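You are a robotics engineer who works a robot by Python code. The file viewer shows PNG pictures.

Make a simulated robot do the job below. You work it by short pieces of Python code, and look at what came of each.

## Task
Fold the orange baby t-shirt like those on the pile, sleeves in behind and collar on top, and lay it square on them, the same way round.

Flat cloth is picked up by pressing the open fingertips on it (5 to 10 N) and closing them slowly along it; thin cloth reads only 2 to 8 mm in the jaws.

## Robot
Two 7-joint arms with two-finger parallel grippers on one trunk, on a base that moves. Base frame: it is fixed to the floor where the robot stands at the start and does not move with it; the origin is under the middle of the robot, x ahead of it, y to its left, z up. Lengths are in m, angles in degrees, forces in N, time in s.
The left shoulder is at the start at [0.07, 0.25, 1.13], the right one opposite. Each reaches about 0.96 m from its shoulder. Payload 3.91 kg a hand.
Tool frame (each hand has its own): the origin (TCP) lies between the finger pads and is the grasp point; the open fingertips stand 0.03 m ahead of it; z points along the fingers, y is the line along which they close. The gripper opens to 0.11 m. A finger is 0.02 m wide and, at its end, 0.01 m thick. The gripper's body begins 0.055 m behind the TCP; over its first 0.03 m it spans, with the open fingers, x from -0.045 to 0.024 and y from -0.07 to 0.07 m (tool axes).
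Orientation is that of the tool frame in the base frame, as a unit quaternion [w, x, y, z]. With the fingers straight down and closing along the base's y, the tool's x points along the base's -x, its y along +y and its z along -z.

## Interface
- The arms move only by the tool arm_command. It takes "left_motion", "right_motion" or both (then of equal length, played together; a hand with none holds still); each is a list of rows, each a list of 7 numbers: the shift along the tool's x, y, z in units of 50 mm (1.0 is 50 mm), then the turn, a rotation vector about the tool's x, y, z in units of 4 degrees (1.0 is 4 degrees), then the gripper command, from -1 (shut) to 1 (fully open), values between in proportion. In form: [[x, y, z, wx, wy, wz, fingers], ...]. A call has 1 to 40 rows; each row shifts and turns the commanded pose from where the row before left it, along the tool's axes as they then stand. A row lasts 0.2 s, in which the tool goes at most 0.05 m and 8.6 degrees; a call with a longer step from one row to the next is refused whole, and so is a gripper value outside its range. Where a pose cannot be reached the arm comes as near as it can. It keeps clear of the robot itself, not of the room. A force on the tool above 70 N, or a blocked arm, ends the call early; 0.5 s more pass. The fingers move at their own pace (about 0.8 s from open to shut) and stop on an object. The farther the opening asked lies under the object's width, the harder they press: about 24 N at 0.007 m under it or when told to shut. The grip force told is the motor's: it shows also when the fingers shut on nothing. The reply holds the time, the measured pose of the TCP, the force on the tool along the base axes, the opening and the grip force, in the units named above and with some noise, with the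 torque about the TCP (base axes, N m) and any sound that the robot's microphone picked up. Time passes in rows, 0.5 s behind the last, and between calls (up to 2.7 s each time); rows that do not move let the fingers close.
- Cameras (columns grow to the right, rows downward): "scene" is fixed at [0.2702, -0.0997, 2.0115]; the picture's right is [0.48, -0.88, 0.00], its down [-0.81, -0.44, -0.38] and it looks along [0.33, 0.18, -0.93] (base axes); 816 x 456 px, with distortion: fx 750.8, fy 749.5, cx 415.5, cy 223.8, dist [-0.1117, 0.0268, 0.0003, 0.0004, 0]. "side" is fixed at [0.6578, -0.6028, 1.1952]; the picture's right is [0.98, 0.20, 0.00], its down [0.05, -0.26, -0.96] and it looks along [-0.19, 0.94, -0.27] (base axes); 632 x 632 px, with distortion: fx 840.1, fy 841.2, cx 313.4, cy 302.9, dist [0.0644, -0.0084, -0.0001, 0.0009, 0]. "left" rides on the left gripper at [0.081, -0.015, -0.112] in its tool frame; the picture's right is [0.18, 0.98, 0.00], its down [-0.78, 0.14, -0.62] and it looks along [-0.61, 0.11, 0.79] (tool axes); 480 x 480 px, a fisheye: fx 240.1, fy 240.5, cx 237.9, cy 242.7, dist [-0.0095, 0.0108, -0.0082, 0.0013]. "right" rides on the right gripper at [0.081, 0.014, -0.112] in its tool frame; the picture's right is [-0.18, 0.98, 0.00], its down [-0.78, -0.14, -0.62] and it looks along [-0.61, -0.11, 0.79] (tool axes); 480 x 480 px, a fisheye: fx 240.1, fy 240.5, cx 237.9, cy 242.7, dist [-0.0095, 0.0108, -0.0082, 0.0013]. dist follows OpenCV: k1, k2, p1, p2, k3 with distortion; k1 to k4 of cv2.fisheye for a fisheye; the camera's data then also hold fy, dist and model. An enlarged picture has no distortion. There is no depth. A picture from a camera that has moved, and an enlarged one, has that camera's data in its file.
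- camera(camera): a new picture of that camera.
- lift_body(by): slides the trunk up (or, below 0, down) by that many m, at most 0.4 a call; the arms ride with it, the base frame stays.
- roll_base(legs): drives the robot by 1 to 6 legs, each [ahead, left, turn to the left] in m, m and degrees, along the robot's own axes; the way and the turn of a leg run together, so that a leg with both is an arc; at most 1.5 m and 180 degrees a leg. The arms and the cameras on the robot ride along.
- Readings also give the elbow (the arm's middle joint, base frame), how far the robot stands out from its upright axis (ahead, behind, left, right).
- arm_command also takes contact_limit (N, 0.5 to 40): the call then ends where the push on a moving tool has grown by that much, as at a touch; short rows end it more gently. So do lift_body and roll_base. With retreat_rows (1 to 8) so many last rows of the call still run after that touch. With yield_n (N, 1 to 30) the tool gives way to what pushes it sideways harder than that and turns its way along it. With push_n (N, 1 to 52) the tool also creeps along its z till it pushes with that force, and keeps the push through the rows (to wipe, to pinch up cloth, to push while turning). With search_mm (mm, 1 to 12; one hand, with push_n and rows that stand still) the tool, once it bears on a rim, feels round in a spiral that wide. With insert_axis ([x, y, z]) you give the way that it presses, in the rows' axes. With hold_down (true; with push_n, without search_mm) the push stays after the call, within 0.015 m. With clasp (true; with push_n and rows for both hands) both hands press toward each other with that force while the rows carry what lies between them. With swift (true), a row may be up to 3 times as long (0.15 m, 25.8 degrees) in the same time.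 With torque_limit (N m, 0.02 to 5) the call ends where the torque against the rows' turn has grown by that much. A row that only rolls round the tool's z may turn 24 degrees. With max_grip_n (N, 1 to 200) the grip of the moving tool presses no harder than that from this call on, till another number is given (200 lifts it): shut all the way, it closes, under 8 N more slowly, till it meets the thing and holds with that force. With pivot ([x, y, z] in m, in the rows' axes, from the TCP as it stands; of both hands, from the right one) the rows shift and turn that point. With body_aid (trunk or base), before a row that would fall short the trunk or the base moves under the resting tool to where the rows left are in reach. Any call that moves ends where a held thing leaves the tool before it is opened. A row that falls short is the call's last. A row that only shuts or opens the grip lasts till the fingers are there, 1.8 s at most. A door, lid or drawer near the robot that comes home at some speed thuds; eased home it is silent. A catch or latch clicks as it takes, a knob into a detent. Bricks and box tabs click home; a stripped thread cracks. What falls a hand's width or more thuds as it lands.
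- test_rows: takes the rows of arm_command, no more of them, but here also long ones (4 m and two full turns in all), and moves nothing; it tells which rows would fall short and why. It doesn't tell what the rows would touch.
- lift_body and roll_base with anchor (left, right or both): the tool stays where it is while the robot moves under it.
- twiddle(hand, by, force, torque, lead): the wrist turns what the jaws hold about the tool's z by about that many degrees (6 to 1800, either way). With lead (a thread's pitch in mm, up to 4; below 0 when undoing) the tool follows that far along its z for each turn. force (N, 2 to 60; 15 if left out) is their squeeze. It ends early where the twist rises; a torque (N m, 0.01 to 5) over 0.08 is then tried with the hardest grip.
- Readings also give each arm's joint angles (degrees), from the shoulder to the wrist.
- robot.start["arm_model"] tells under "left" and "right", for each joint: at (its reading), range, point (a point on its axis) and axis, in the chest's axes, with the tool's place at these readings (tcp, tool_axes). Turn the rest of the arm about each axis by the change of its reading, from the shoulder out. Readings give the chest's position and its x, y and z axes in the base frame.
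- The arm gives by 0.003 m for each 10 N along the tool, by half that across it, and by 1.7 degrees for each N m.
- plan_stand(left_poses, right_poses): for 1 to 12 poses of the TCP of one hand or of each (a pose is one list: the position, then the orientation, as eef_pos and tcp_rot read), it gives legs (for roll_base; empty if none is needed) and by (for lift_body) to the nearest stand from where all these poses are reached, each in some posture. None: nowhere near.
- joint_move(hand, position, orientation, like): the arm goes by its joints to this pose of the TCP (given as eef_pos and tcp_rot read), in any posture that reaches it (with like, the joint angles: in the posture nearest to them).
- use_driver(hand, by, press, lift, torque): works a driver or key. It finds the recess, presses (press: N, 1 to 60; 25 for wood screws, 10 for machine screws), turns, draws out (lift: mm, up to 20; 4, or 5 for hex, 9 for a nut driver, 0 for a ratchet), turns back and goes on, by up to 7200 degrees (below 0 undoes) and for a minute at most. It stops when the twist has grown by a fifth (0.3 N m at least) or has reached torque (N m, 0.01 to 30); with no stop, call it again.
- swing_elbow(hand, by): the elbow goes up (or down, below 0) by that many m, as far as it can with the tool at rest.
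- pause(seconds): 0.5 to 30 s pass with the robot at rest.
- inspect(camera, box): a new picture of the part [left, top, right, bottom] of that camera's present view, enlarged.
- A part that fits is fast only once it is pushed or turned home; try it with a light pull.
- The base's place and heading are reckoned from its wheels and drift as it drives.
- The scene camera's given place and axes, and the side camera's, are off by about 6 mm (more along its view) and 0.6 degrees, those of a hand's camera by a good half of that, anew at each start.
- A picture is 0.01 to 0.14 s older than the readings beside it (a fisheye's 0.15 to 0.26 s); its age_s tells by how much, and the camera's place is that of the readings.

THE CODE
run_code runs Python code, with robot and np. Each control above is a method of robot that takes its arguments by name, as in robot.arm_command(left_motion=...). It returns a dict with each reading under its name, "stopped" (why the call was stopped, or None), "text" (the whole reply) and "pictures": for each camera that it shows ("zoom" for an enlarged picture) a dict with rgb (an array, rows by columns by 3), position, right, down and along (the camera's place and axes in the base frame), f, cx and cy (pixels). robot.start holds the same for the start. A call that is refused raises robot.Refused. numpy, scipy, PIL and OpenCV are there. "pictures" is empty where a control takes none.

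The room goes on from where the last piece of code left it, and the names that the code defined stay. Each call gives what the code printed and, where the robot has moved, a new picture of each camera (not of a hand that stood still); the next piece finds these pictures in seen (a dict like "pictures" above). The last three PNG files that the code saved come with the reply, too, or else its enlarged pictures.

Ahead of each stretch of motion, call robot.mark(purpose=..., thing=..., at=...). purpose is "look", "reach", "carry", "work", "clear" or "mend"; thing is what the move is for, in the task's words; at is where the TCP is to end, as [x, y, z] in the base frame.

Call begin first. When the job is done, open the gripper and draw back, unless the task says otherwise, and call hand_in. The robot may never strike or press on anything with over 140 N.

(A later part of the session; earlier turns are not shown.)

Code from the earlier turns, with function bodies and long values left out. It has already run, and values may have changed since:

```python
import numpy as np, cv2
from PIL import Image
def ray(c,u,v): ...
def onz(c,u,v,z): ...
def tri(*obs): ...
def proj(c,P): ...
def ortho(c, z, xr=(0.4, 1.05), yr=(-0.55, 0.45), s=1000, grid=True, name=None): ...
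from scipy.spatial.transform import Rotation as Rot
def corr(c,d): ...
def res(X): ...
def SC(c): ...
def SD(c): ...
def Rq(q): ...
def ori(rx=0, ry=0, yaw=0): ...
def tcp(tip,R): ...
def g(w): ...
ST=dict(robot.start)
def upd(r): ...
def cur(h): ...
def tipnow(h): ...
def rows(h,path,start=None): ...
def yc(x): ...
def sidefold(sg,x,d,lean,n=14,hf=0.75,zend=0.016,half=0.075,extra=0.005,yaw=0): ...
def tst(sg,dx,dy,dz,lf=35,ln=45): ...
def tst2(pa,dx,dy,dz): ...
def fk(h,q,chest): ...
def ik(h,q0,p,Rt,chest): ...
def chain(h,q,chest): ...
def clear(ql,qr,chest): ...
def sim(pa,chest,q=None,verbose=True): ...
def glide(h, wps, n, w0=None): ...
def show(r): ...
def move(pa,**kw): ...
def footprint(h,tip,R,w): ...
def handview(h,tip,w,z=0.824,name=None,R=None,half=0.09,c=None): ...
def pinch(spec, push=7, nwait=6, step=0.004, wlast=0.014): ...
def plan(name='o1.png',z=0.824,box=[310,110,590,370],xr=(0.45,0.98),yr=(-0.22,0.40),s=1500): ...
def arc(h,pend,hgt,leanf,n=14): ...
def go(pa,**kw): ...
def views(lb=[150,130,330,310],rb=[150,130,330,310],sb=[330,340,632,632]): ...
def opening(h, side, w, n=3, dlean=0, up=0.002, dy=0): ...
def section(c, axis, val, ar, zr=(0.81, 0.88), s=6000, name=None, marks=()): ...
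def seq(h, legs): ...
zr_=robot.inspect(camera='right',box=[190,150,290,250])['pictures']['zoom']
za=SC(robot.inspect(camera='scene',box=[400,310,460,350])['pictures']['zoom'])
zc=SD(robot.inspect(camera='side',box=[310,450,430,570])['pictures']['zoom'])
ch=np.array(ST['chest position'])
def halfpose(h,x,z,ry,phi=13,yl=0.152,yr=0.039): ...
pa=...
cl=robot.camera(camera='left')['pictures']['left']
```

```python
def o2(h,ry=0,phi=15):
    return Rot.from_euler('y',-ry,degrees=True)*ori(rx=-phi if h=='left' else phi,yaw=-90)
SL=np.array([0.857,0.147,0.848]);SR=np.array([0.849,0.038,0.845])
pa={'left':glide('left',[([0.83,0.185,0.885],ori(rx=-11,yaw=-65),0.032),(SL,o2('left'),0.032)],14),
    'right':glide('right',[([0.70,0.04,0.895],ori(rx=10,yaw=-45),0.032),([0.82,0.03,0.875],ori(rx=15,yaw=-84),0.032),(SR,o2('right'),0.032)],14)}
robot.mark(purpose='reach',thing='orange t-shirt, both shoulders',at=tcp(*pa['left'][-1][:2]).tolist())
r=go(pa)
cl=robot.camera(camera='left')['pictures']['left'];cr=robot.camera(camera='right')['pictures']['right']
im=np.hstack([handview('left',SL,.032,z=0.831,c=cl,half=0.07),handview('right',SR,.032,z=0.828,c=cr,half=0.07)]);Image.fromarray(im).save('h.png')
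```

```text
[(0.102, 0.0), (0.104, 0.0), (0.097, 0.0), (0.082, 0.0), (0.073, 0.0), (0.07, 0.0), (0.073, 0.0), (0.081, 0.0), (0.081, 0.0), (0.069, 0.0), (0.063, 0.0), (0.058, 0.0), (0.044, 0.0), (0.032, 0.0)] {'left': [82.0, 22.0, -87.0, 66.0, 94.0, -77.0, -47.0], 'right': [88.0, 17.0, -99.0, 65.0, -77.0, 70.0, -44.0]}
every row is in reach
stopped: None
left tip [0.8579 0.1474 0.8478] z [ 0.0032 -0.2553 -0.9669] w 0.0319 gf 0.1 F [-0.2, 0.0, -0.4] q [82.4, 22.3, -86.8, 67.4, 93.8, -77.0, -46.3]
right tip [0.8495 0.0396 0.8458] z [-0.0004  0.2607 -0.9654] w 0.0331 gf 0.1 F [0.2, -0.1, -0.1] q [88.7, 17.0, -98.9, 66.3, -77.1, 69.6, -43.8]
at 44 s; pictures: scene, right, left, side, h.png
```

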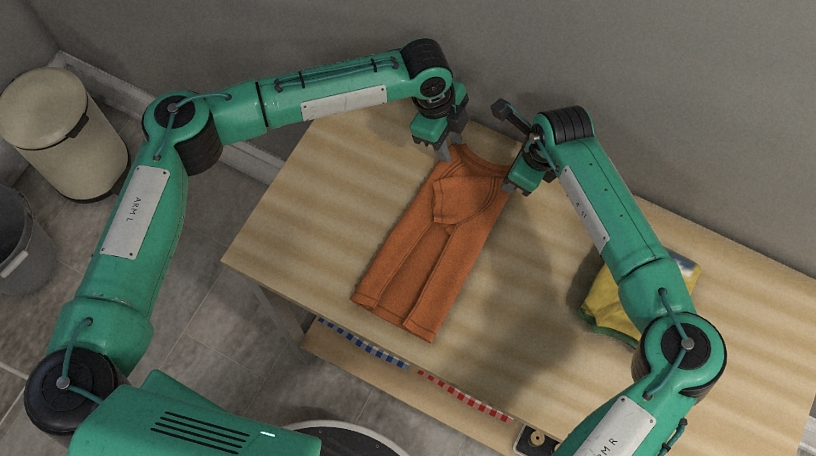

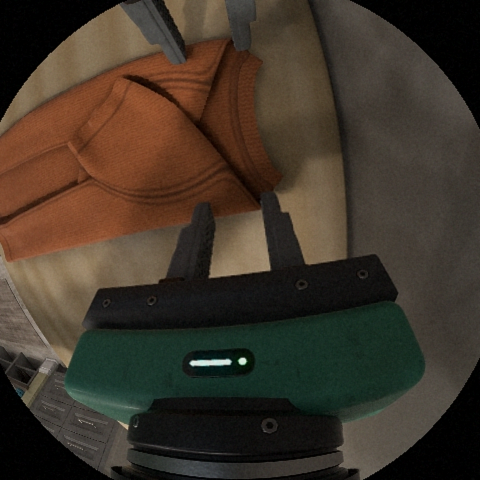

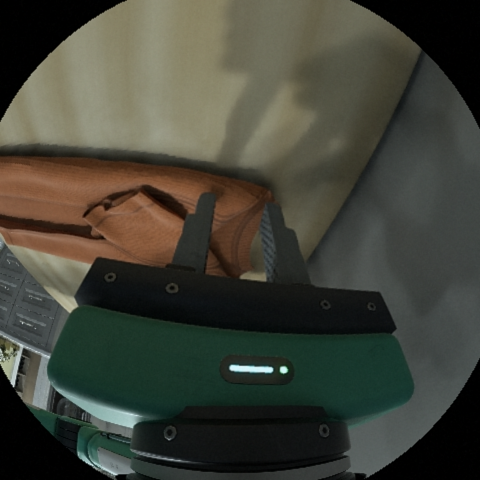

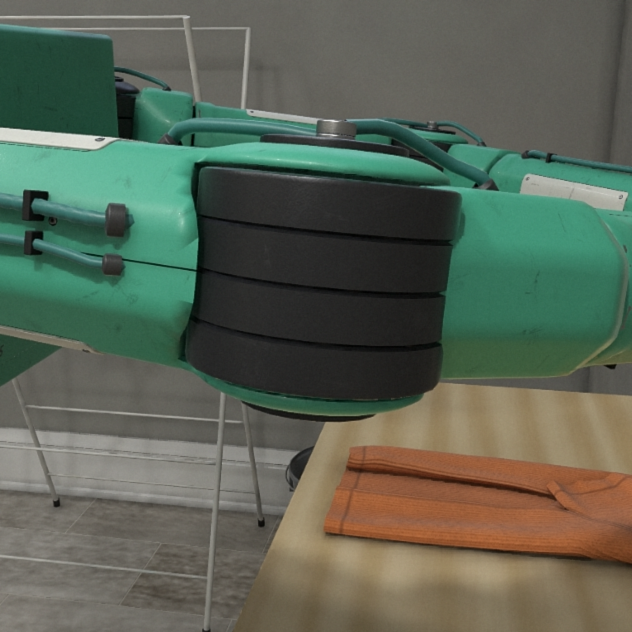

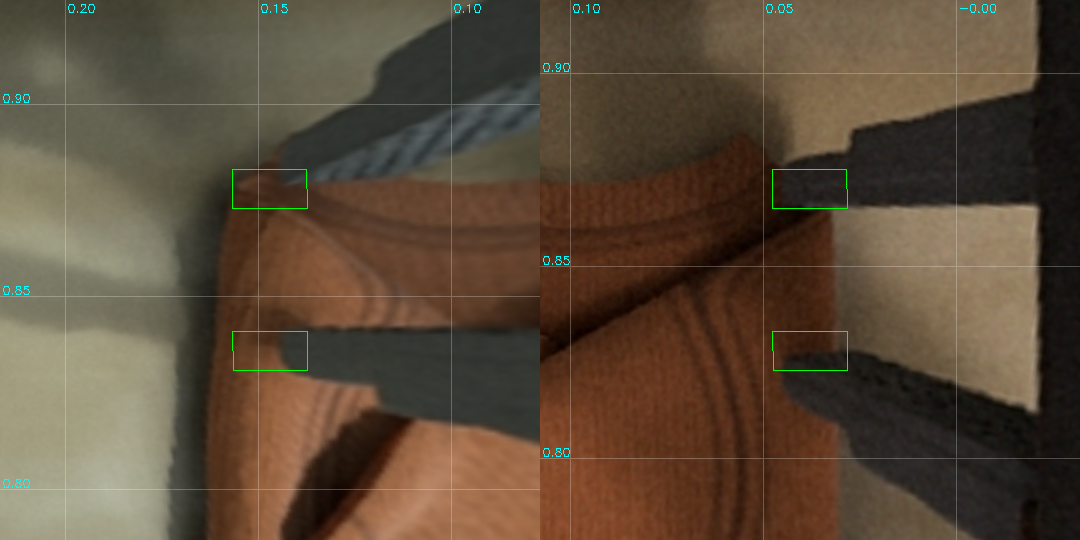

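```python
move({'left':glide('left',[([0.854,0.1475,0.836],o2('left'),0.034)],2,0.032),'right':glide('right',[([0.845,0.0415,0.833],o2('right'),0.034)],2,0.033)})
r=pinch({'left':(0.034,-1),'right':(0.034,-1)},push=8,nwait=6,wlast=0.016)
z1=robot.inspect(camera='left',box=[160,130,320,290]);z2=robot.inspect(camera='right',box=[140,20,340,260])
Image.fromarray(np.hstack([z1['pictures']['zoom']['rgb'],z2['pictures']['zoom']['rgb']])).save('h2.png')
c=plan(z=0.828)
```

```text
stopped: None
left tip [0.8537 0.1468 0.8358] z [-0.0039 -0.2553 -0.9669] w 0.0319 gf 0.1 F [-0.2, 0.0, 0.0] q [81.4, 22.5, -86.9, 67.9, 93.2, -76.3, -46.6]
right tip [0.8453 0.0409 0.8327] z [-0.0004  0.2607 -0.9654] w 0.0331 gf 0.0 F [0.0, 0.1, 0.0] q [87.8, 17.1, -99.3, 66.9, -77.8, 68.4, -43.3]
stopped: None
left tip [0.8408 0.1448 0.8302] z [ 0.0061 -0.2565 -0.9665] w 0.0061 gf 3.7 F [2.3, 0.1, 7.3] q [80.5, 23.8, -86.8, 71.3, 91.9, -75.3, -44.5]
right tip [0.8322 0.0442 0.8248] z [ 0.0032  0.2607 -0.9654] w 0.0072 gf 5.0 F [2.3, 0.0, 8.2] q [87.3, 17.9, -99.8, 69.7, -78.9, 67.2, -40.9]
at 48 s; pictures: scene, right, left, side, h2.png, o1.png
```

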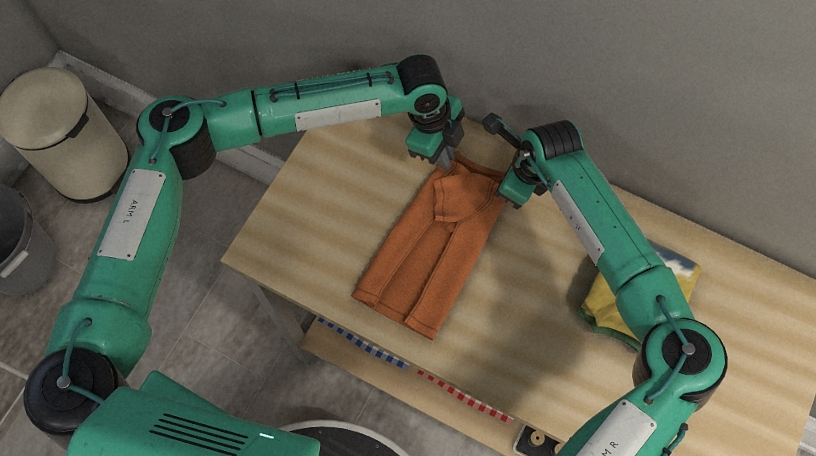

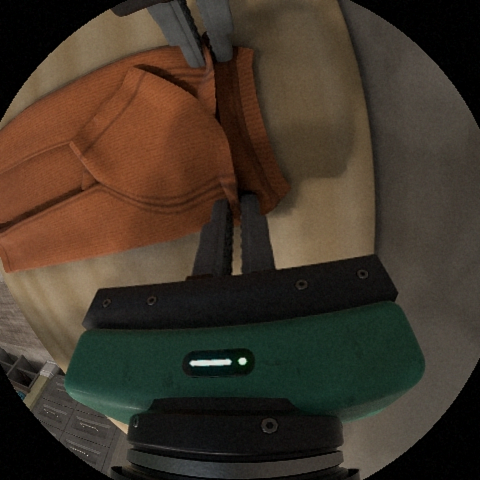

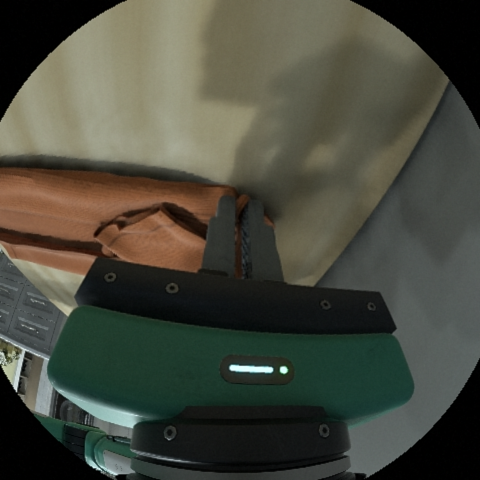

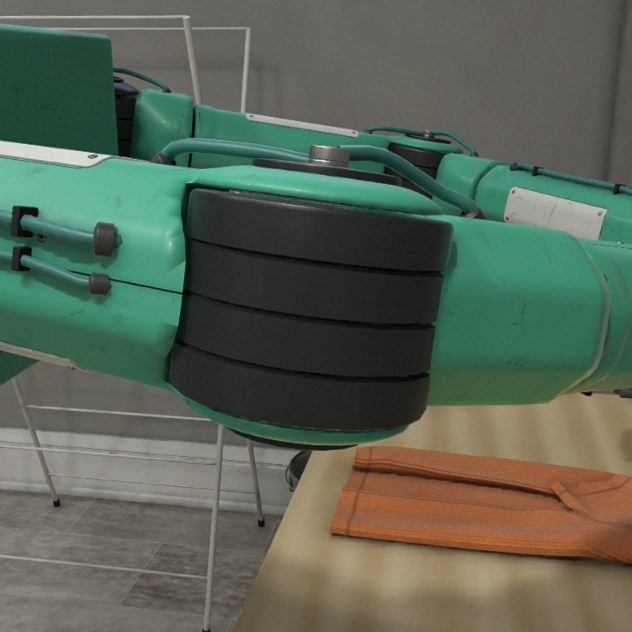

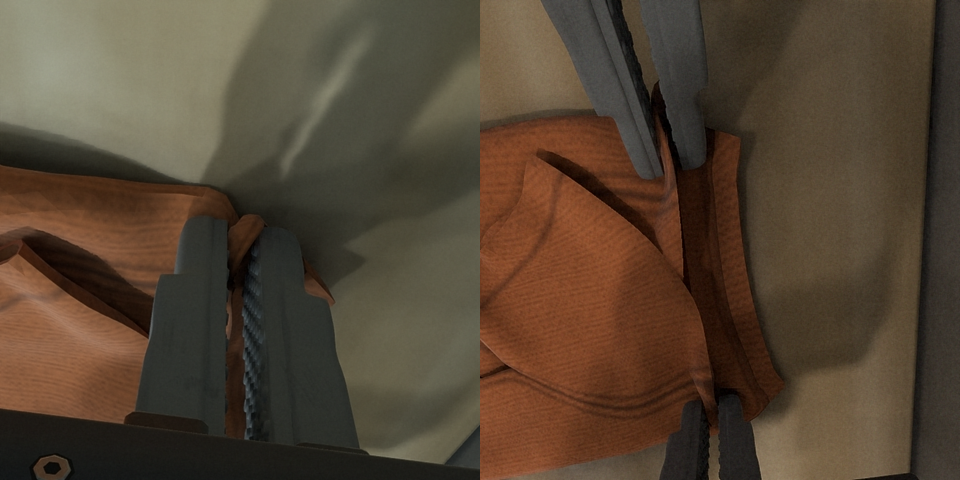

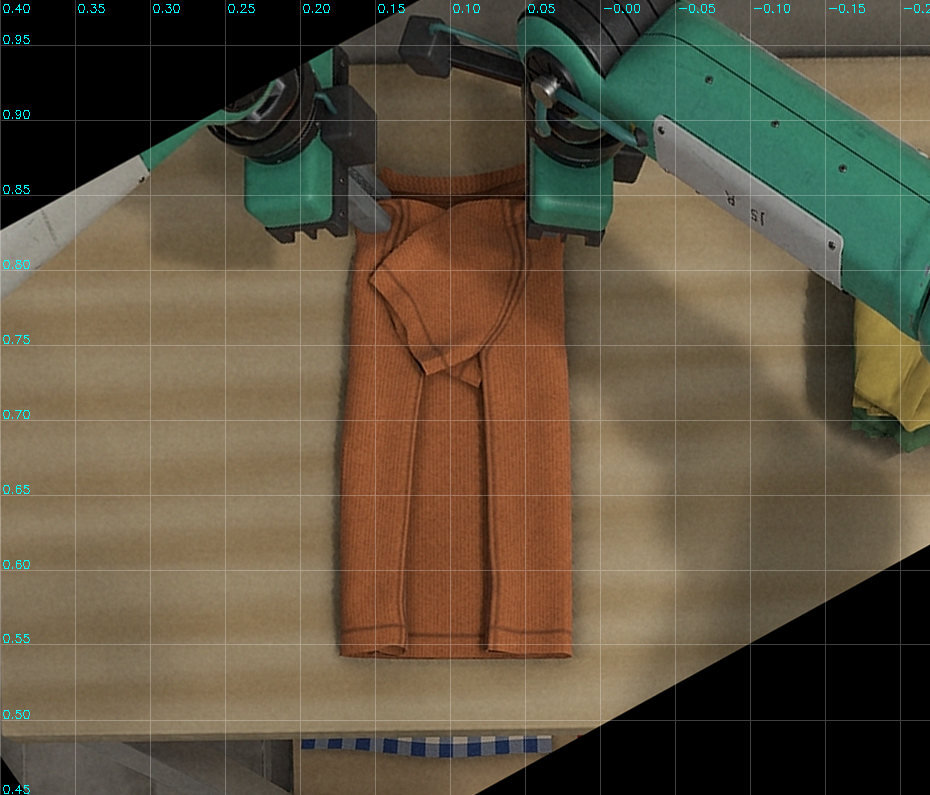

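```python
OX={'left':0.004,'right':-0.004};OZ={'left':0.004,'right':0.0}
Y0={h:tipnow(h)[1] for h in OX}
def both(wps,n,w0=None,dy=None):
    # wps: (x true, dy, z true, lean, width)
    return {h:glide(h,[([x+OX[h],Y0[h]+d,z+OZ[h]],o2(h,ry),w) for x,d,z,ry,w in wps],n,w0) for h in OX}
pa=both([(0.815,0,0.872,6,0),(0.765,0.001,0.918,16,0),(0.705,0.002,0.928,26,0),(0.65,0.003,0.906,34,0),(0.615,0.003,0.878,39,0)],20,0)
robot.mark(purpose='work',thing='orange t-shirt: fold the collar end over onto the hem',at=tcp([0.594,0.148,0.857],o2('left',40)).tolist())
r=go(pa)
z1=robot.inspect(camera='left',box=[120,110,380,370]);z2=robot.inspect(camera='right',box=[120,20,400,300])
Image.fromarray(np.hstack([z1['pictures']['zoom']['rgb'],z2['pictures']['zoom']['rgb']])).save('h2.png')
z3=robot.inspect(camera='side',box=[310,360,600,632]);Image.fromarray(z3['pictures']['zoom']['rgb']).save('s.png')
c=plan(z=0.828)
```

```text
[(0.024, 0.0), (0.024, 0.0), (0.024, 0.0), (0.024, 0.0), (0.024, 0.0), (0.024, 0.0), (0.024, 0.0), (0.024, 0.0), (0.024, 0.0), (0.024, 0.0), (0.025, 0.0), (0.025, 0.0), (0.025, 0.0), (0.025, 0.0), (0.025, 0.0), (0.025, 0.0), (0.025, 0.0), (0.025, 0.0), (0.025, 0.0), (0.025, 0.0)] {'left': [77.0, 43.0, -94.0, 138.0, 34.0, -77.0, 6.0], 'right': [92.0, 29.0, -109.0, 134.0, -144.0, 75.0, 23.0]}
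every row is in reach
stopped: None
left tip [0.6178 0.1479 0.88  ] z [ 0.604  -0.2545 -0.7553] w 0.0035 gf 24.0 F [0.2, 0.0, 0.0] q [78.6, 42.5, -95.4, 138.3, 34.4, -77.6, 7.0]
right tip [0.61   0.0474 0.8746] z [ 0.6056  0.2591 -0.7524] w 0.0061 gf 2.8 F [-0.3, 0.0, 0.1] q [93.6, 28.0, -111.0, 134.8, -144.6, 74.7, 24.4]
at 53 s; pictures: scene, right, left, side, h2.png, s.png, o1.png
```

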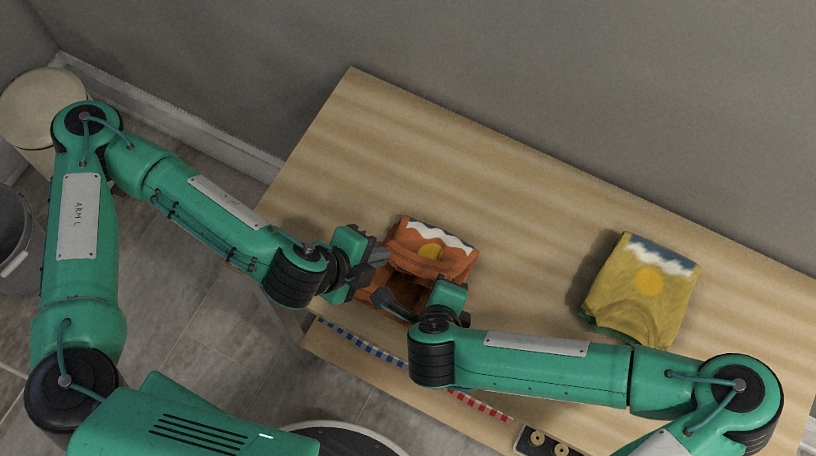

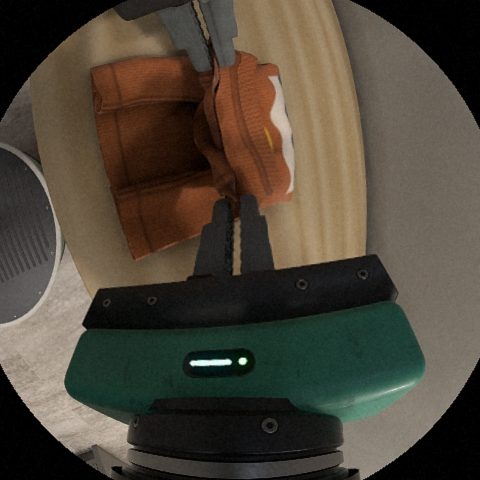

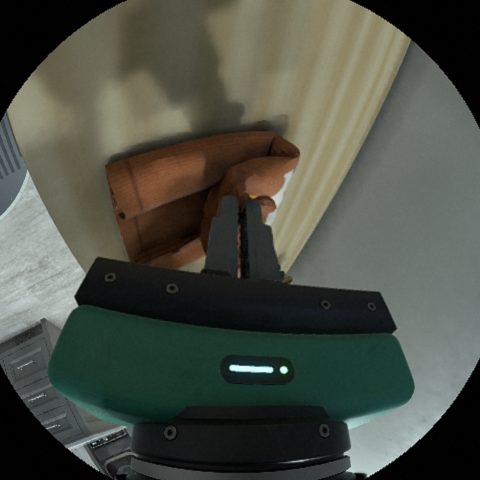

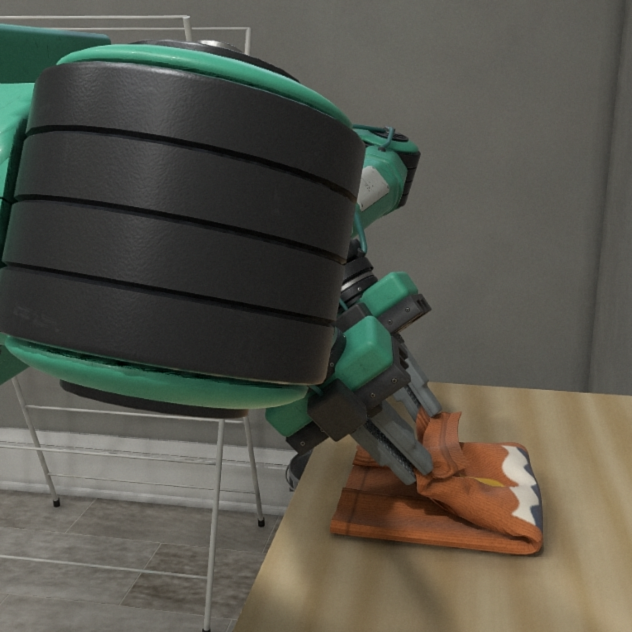

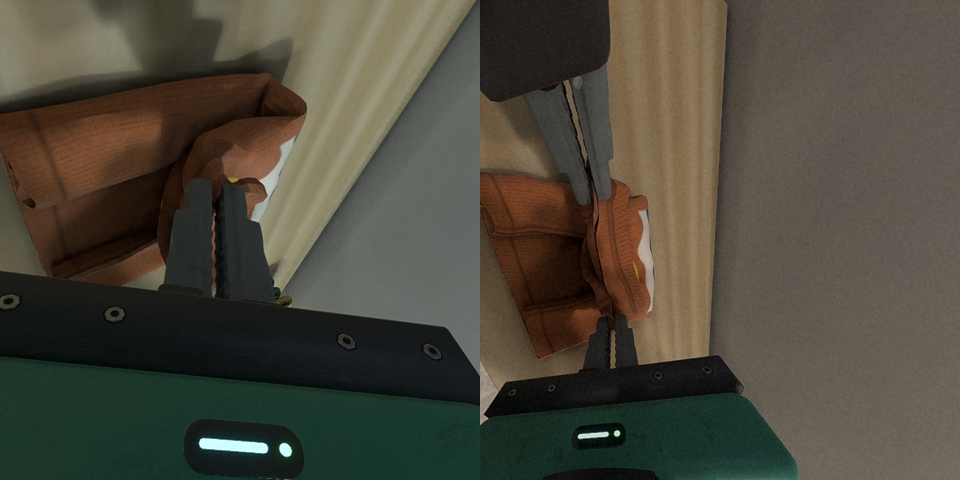

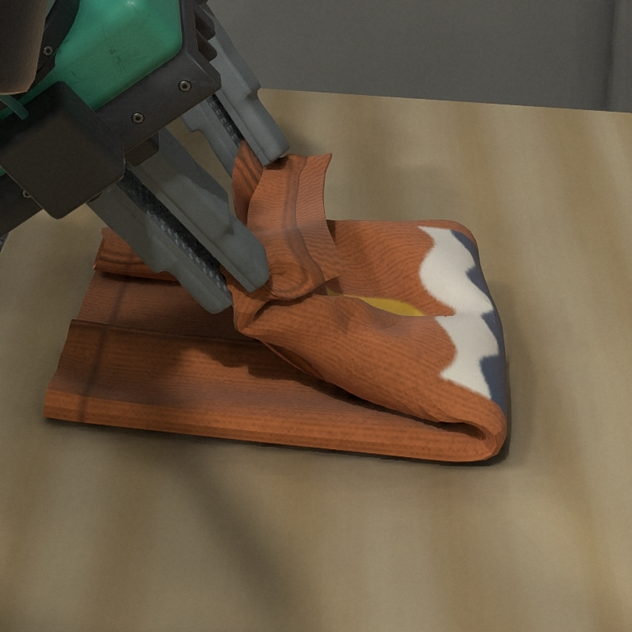

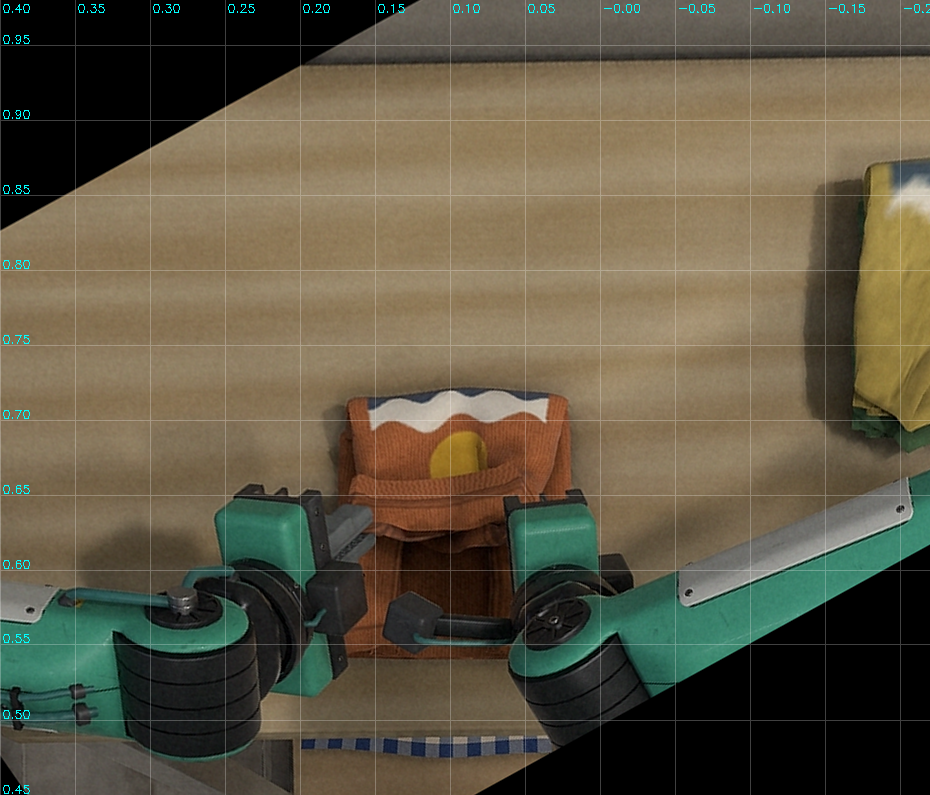

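```python
def opening2(h,p0,ry0,w0,w,ry1,n,dx=0,up=0.002):
    R=o2(h,ry0);low=np.array(p0)-R.apply([0,w0/2,0]);out=[]
    for i in range(1,n+1):
        t=i/n;wi=w0+(w-w0)*t;Ri=o2(h,ry0+(ry1-ry0)*t)
        out.append((low+Ri.apply([0,wi/2,0])+np.array([dx*t,0,up*t]),Ri,max(wi,0.014)))
    return out
E={'left':[0.595,0.151,0.858],'right':[0.587,0.0435,0.854]}
pa={h:glide(h,[(E[h],o2(h,42),0)],5,0) for h in E}
r=go(pa)
z3=robot.inspect(camera='side',box=[310,360,600,632]);Image.fromarray(z3['pictures']['zoom']['rgb']).save('s0.png')
robot.mark(purpose='clear',thing='orange t-shirt: let go of the shoulders',at=tcp([0.605,0.151,0.866],o2('left',20)).tolist())
pa={h:opening2(h,tipnow(h),42,0.005,0.05,20,5,dx=-0.008,up=0.002) for h in E}
r=go(pa)
z3=robot.inspect(camera='side',box=[310,360,600,632]);Image.fromarray(z3['pictures']['zoom']['rgb']).save('s.png')
c=plan(z=0.84,box=[330,190,510,360],xr=(0.48,0.76),yr=(-0.04,0.24),s=2500)
for h in('left','right'):
    print(h,[tipnow(h)+s*cur(h)[1].apply([0,ST[h+'_width']/2,0]) for s in(1,-1)])
```

```text
[(0.026, 0.0), (0.027, 0.0), (0.029, 0.0), (0.031, 0.0), (0.032, 0.0)] {'left': [74.0, 43.0, -99.0, 141.0, 23.0, -79.0, 10.0], 'right': [89.0, 27.0, -115.0, 137.0, -154.0, 80.0, 29.0]}
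every row is in reach
stopped: None
left tip [0.5952 0.1505 0.8571] z [ 0.6431 -0.2656 -0.7182] w 0.0035 gf 24.3 F [0.7, -0.2, 0.4] q [73.8, 42.9, -98.9, 141.3, 23.0, -79.5, 9.7]
right tip [0.5866 0.0433 0.8538] z [ 0.6465  0.2585 -0.7178] w 0.0064 gf 3.8 F [-0.1, 0.2, 0.2] q [89.4, 26.6, -114.2, 137.9, -154.1, 80.3, 28.3]
[(0.032, 0.0), (0.032, 0.0), (0.032, 0.0), (0.032, 0.0), (0.031, 0.0)] {'left': [80.0, 43.0, -92.0, 131.0, 60.0, -73.0, -1.0], 'right': [94.0, 31.0, -107.0, 128.0, -120.0, 65.0, 13.0]}
every row is in reach
stopped: None
left tip [0.6088 0.1508 0.867 ] z [ 0.332  -0.2557 -0.908 ] w 0.0496 gf 0.1 F [0.3, 0.0, -0.1] q [81.6, 43.0, -92.4, 131.7, 59.7, -73.1, -0.4]
right tip [0.6004 0.0434 0.8619] z [ 0.3312  0.2588 -0.9074] w 0.0502 gf 0.2 F [-0.1, 0.2, 0.1] q [95.4, 30.8, -107.6, 128.8, -119.8, 64.6, 13.7]
left [array([0.632 , 0.1507, 0.8755]), array([0.5855, 0.1509, 0.8584])]
right [array([0.624 , 0.0433, 0.8705]), array([0.5769, 0.0434, 0.8533])]
at 56 s; pictures: scene, right, left, side, s0.png, s.png, o1.png
```

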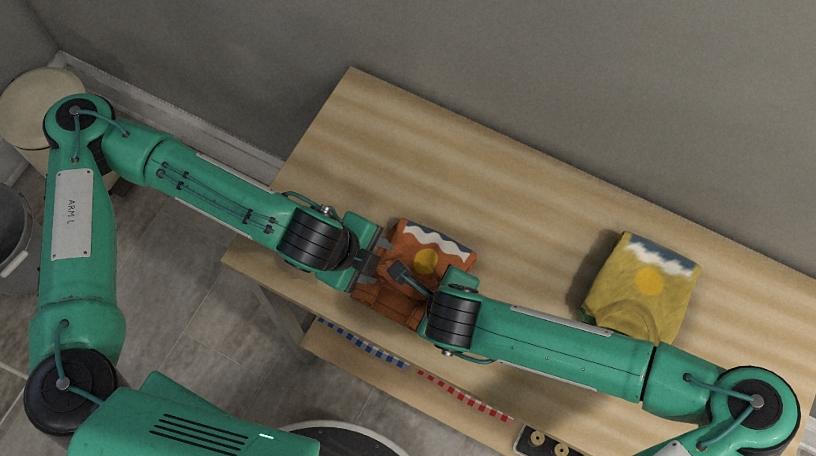

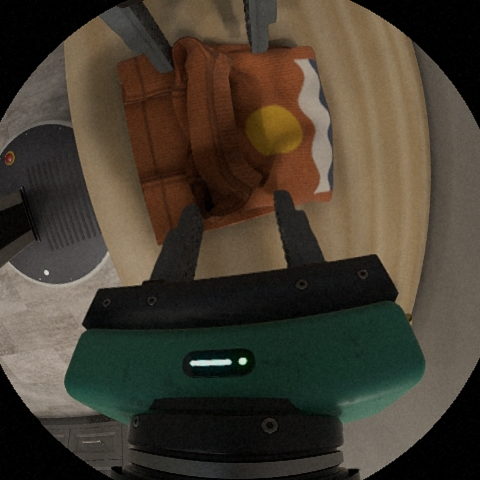

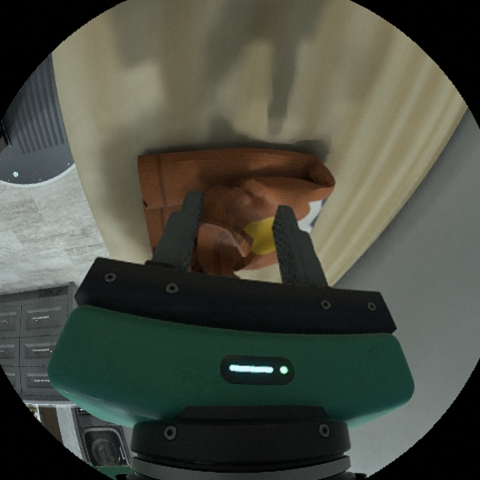

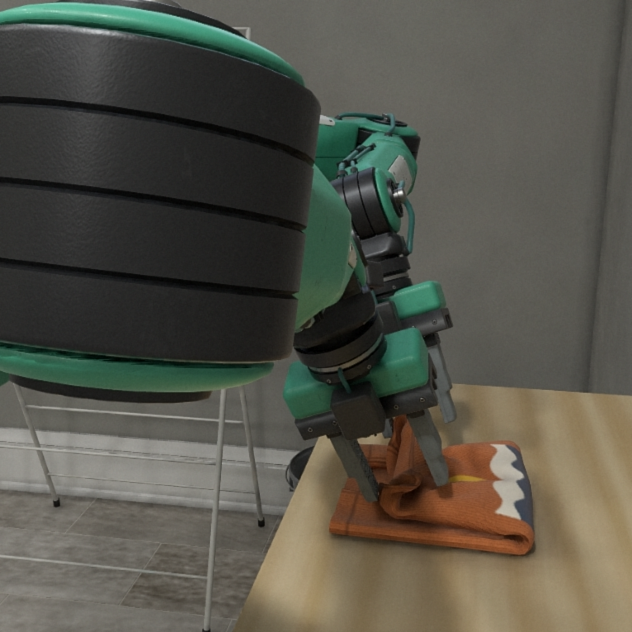

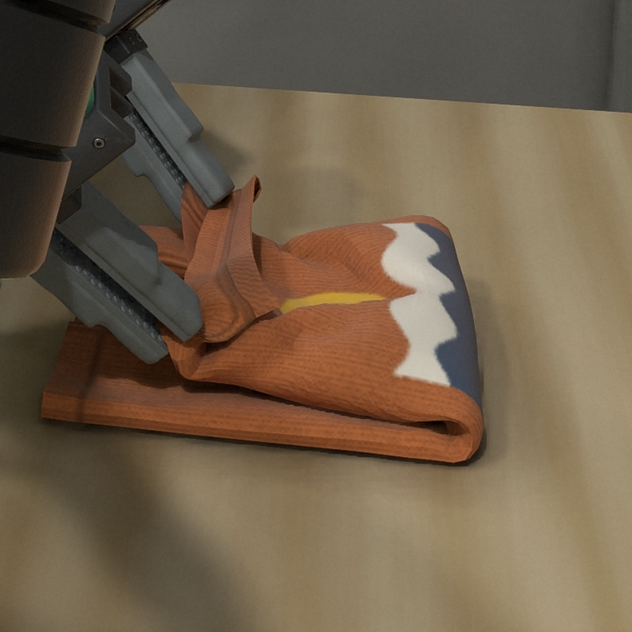

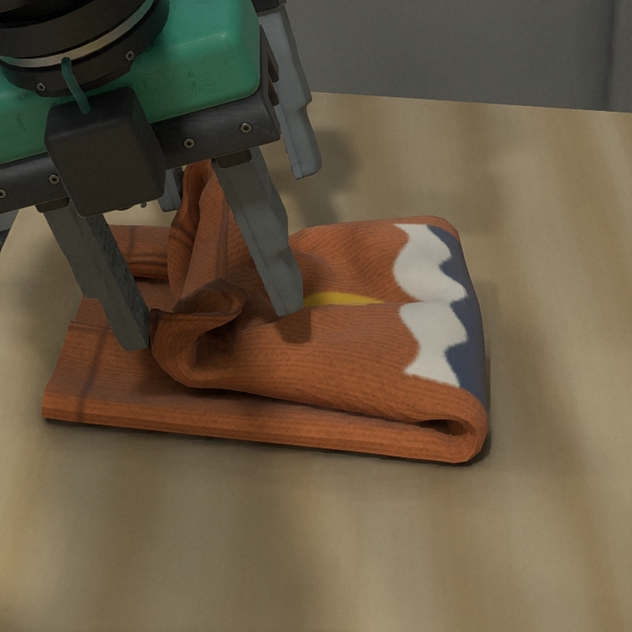

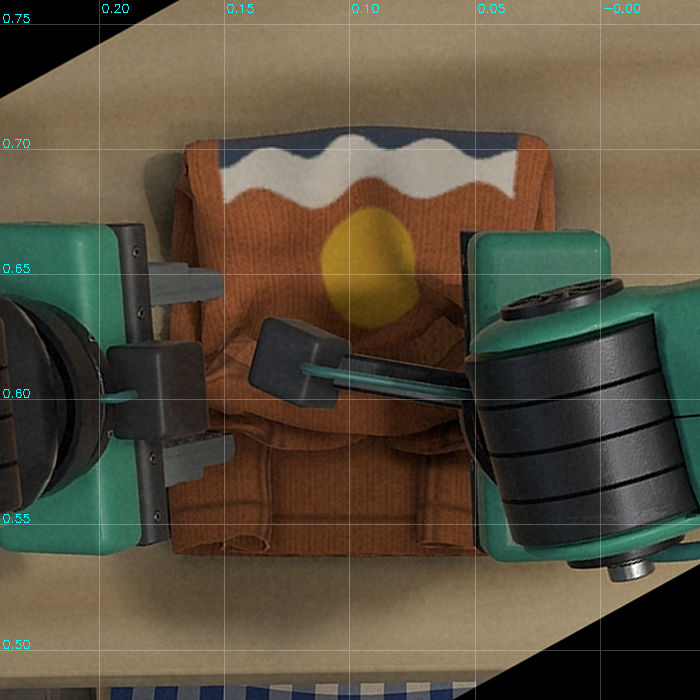

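```python
Y1={'left':0.146,'right':0.047}
pa={h:seq(h,[([0.603+OX[h],Y1[h],0.859+OZ[h]],o2(h,0),0.05,4),([0.56+OX[h],Y1[h],0.855+OZ[h]],o2(h,-4),0.040,5),([0.518+OX[h],Y1[h],0.851+OZ[h]],o2(h,-6),0.030,5),([0.515+OX[h],Y1[h]+(0.008 if h=='left' else -0.008),0.875+OZ[h]],o2(h,-6),0.034,2),([0.56+OX[h],Y1[h]+(0.015 if h=='left' else -0.015),0.905+OZ[h]],o2(h,-8),0.04,3)]) for h in OX}
robot.mark(purpose='work',thing='orange t-shirt: smooth the collar flat',at=tcp(*pa['left'][13][:2]).tolist())
r=go(pa)
z3=robot.inspect(camera='side',box=[310,380,570,620]);Image.fromarray(z3['pictures']['zoom']['rgb']).save('s.png')
c=plan(z=0.84,box=[330,190,510,360],xr=(0.48,0.76),yr=(-0.04,0.24),s=2500)
cr=robot.camera(camera='right')['pictures']['right'];ortho(cr,0.84,(0.48,0.76),(-0.04,0.24),2500,name='o2.png');
```

```text
[(0.029, 0.0), (0.026, 0.0), (0.024, 0.0), (0.022, 0.0), (0.022, 0.0), (0.022, 0.0), (0.022, 0.0), (0.022, 0.0), (0.022, 0.0), (0.022, 0.0), (0.022, 0.0), (0.022, 0.0), (0.022, 0.0), (0.022, 0.0), (0.03, 0.0), (0.037, 0.0), (0.042, 0.0), (0.046, 0.0), (0.051, 0.0)] {'left': [84.0, 43.0, -85.0, 123.0, 97.0, -80.0, -10.0], 'right': [96.0, 34.0, -99.0, 121.0, -79.0, 68.0, -5.0]}
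every row is in reach
stopped: None
left tip [0.5636 0.1605 0.9082] z [-0.1355 -0.2604 -0.9559] w 0.0397 gf 0.1 F [0.1, 0.1, -0.5] q [84.7, 43.5, -85.6, 123.7, 97.5, -79.2, -9.4]
right tip [0.5563 0.0316 0.9053] z [-0.1352  0.2639 -0.955 ] w 0.0383 gf 0.0 F [0.2, -0.2, 0.0] q [97.7, 34.1, -100.6, 121.8, -78.8, 66.6, -5.0]
at 60 s; pictures: scene, right, left, side, s.png, o1.png, o2.png
```

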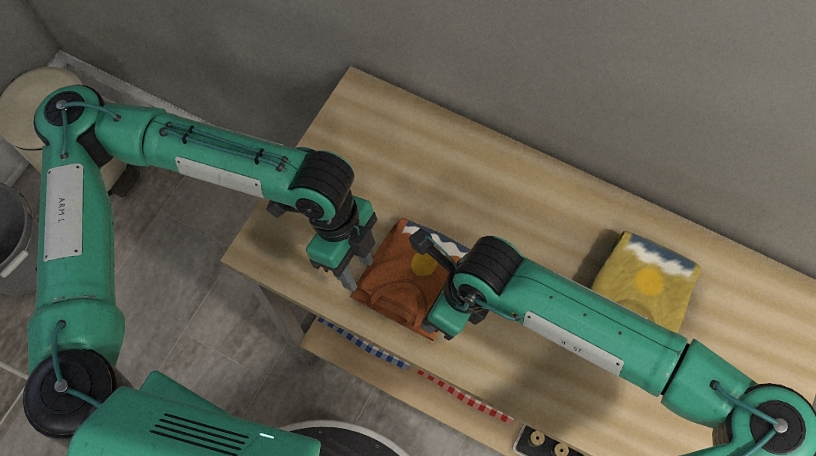

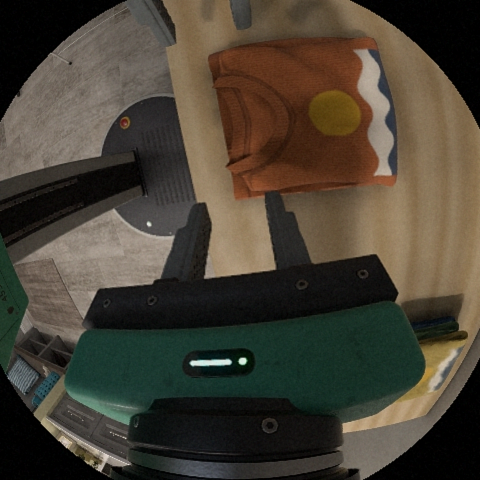

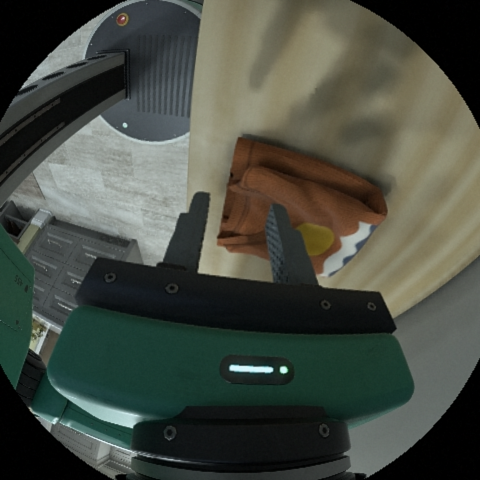

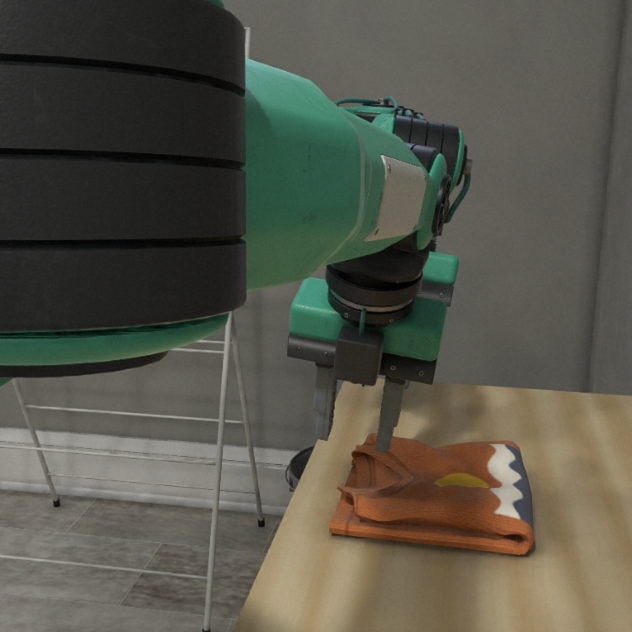

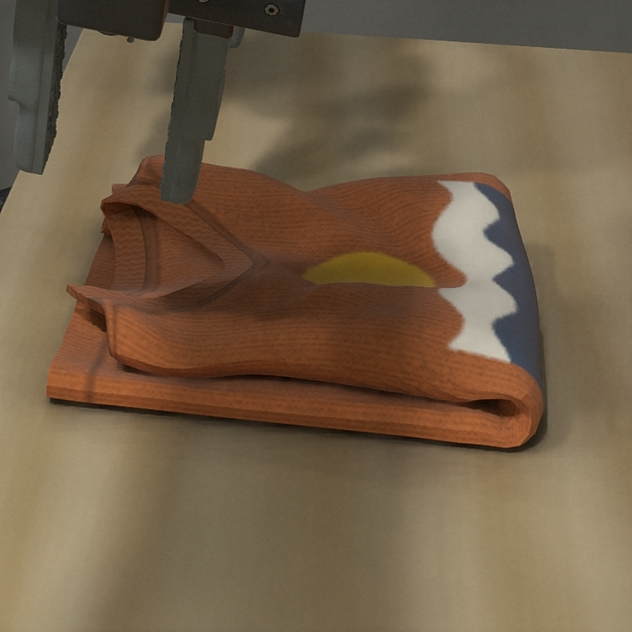

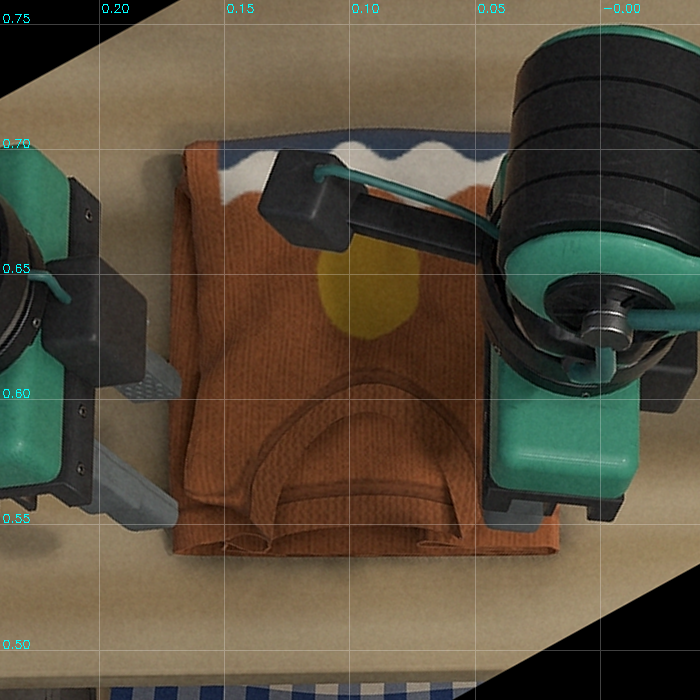

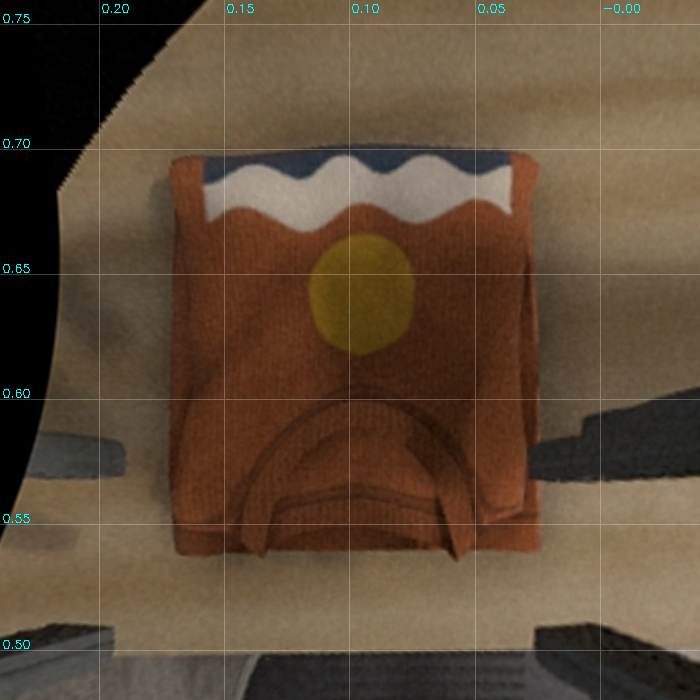

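```python
YG={'left':0.146,'right':0.041}
G={h:np.array([0.697+OX[h],YG[h],0.858+OZ[h]]) for h in OX}
pa={h:glide(h,[([0.65+OX[h],YG[h]+(0.005 if h=='left' else -0.005),0.895+OZ[h]],o2(h,-10),0.046),(G[h],o2(h,-11),0.046)],8) for h in OX}
robot.mark(purpose='reach',thing='folded orange t-shirt, its folded edge',at=tcp([0.699,0.144,0.83],o2('left',-11)).tolist())
r=go(pa)
cl=robot.camera(camera='left')['pictures']['left'];cr=robot.camera(camera='right')['pictures']['right']
im=np.hstack([handview('left',G['left'],.046,z=0.84,c=cl,half=0.07),handview('right',G['right'],.046,z=0.836,c=cr,half=0.07)]);Image.fromarray(im).save('h.png')
z3=robot.inspect(camera='side',box=[310,380,570,620]);Image.fromarray(z3['pictures']['zoom']['rgb']).save('s.png')
# pile, unobstructed or not
c=plan('o1.png',z=0.878,box=[560,210,720,370],xr=(0.62,0.92),yr=(-0.40,-0.10),s=2200)
```

```text
[(0.05, 0.0), (0.047, 0.0), (0.044, 0.0), (0.04, 0.0), (0.036, 0.0), (0.033, 0.0), (0.03, 0.0), (0.028, 0.0)] {'left': [81.0, 33.0, -87.0, 94.0, 100.0, -81.0, -29.0], 'right': [91.0, 26.0, -101.0, 93.0, -73.0, 71.0, -26.0]}
every row is in reach
stopped: None
left tip [0.7014 0.146  0.8629] z [-0.1793 -0.2585 -0.9492] w 0.0455 gf 0.0 F [0.2, 0.1, 0.2] q [81.5, 33.2, -87.1, 95.2, 99.0, -80.5, -28.5]
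right tip [0.693  0.0399 0.8575] z [-0.1824  0.2551 -0.9495] w 0.0444 gf 0.0 F [-0.3, 0.0, -0.2] q [90.7, 26.5, -100.5, 93.7, -73.8, 70.7, -25.8]
at 63 s; pictures: scene, right, left, side, h.png, s.png, o1.png
```

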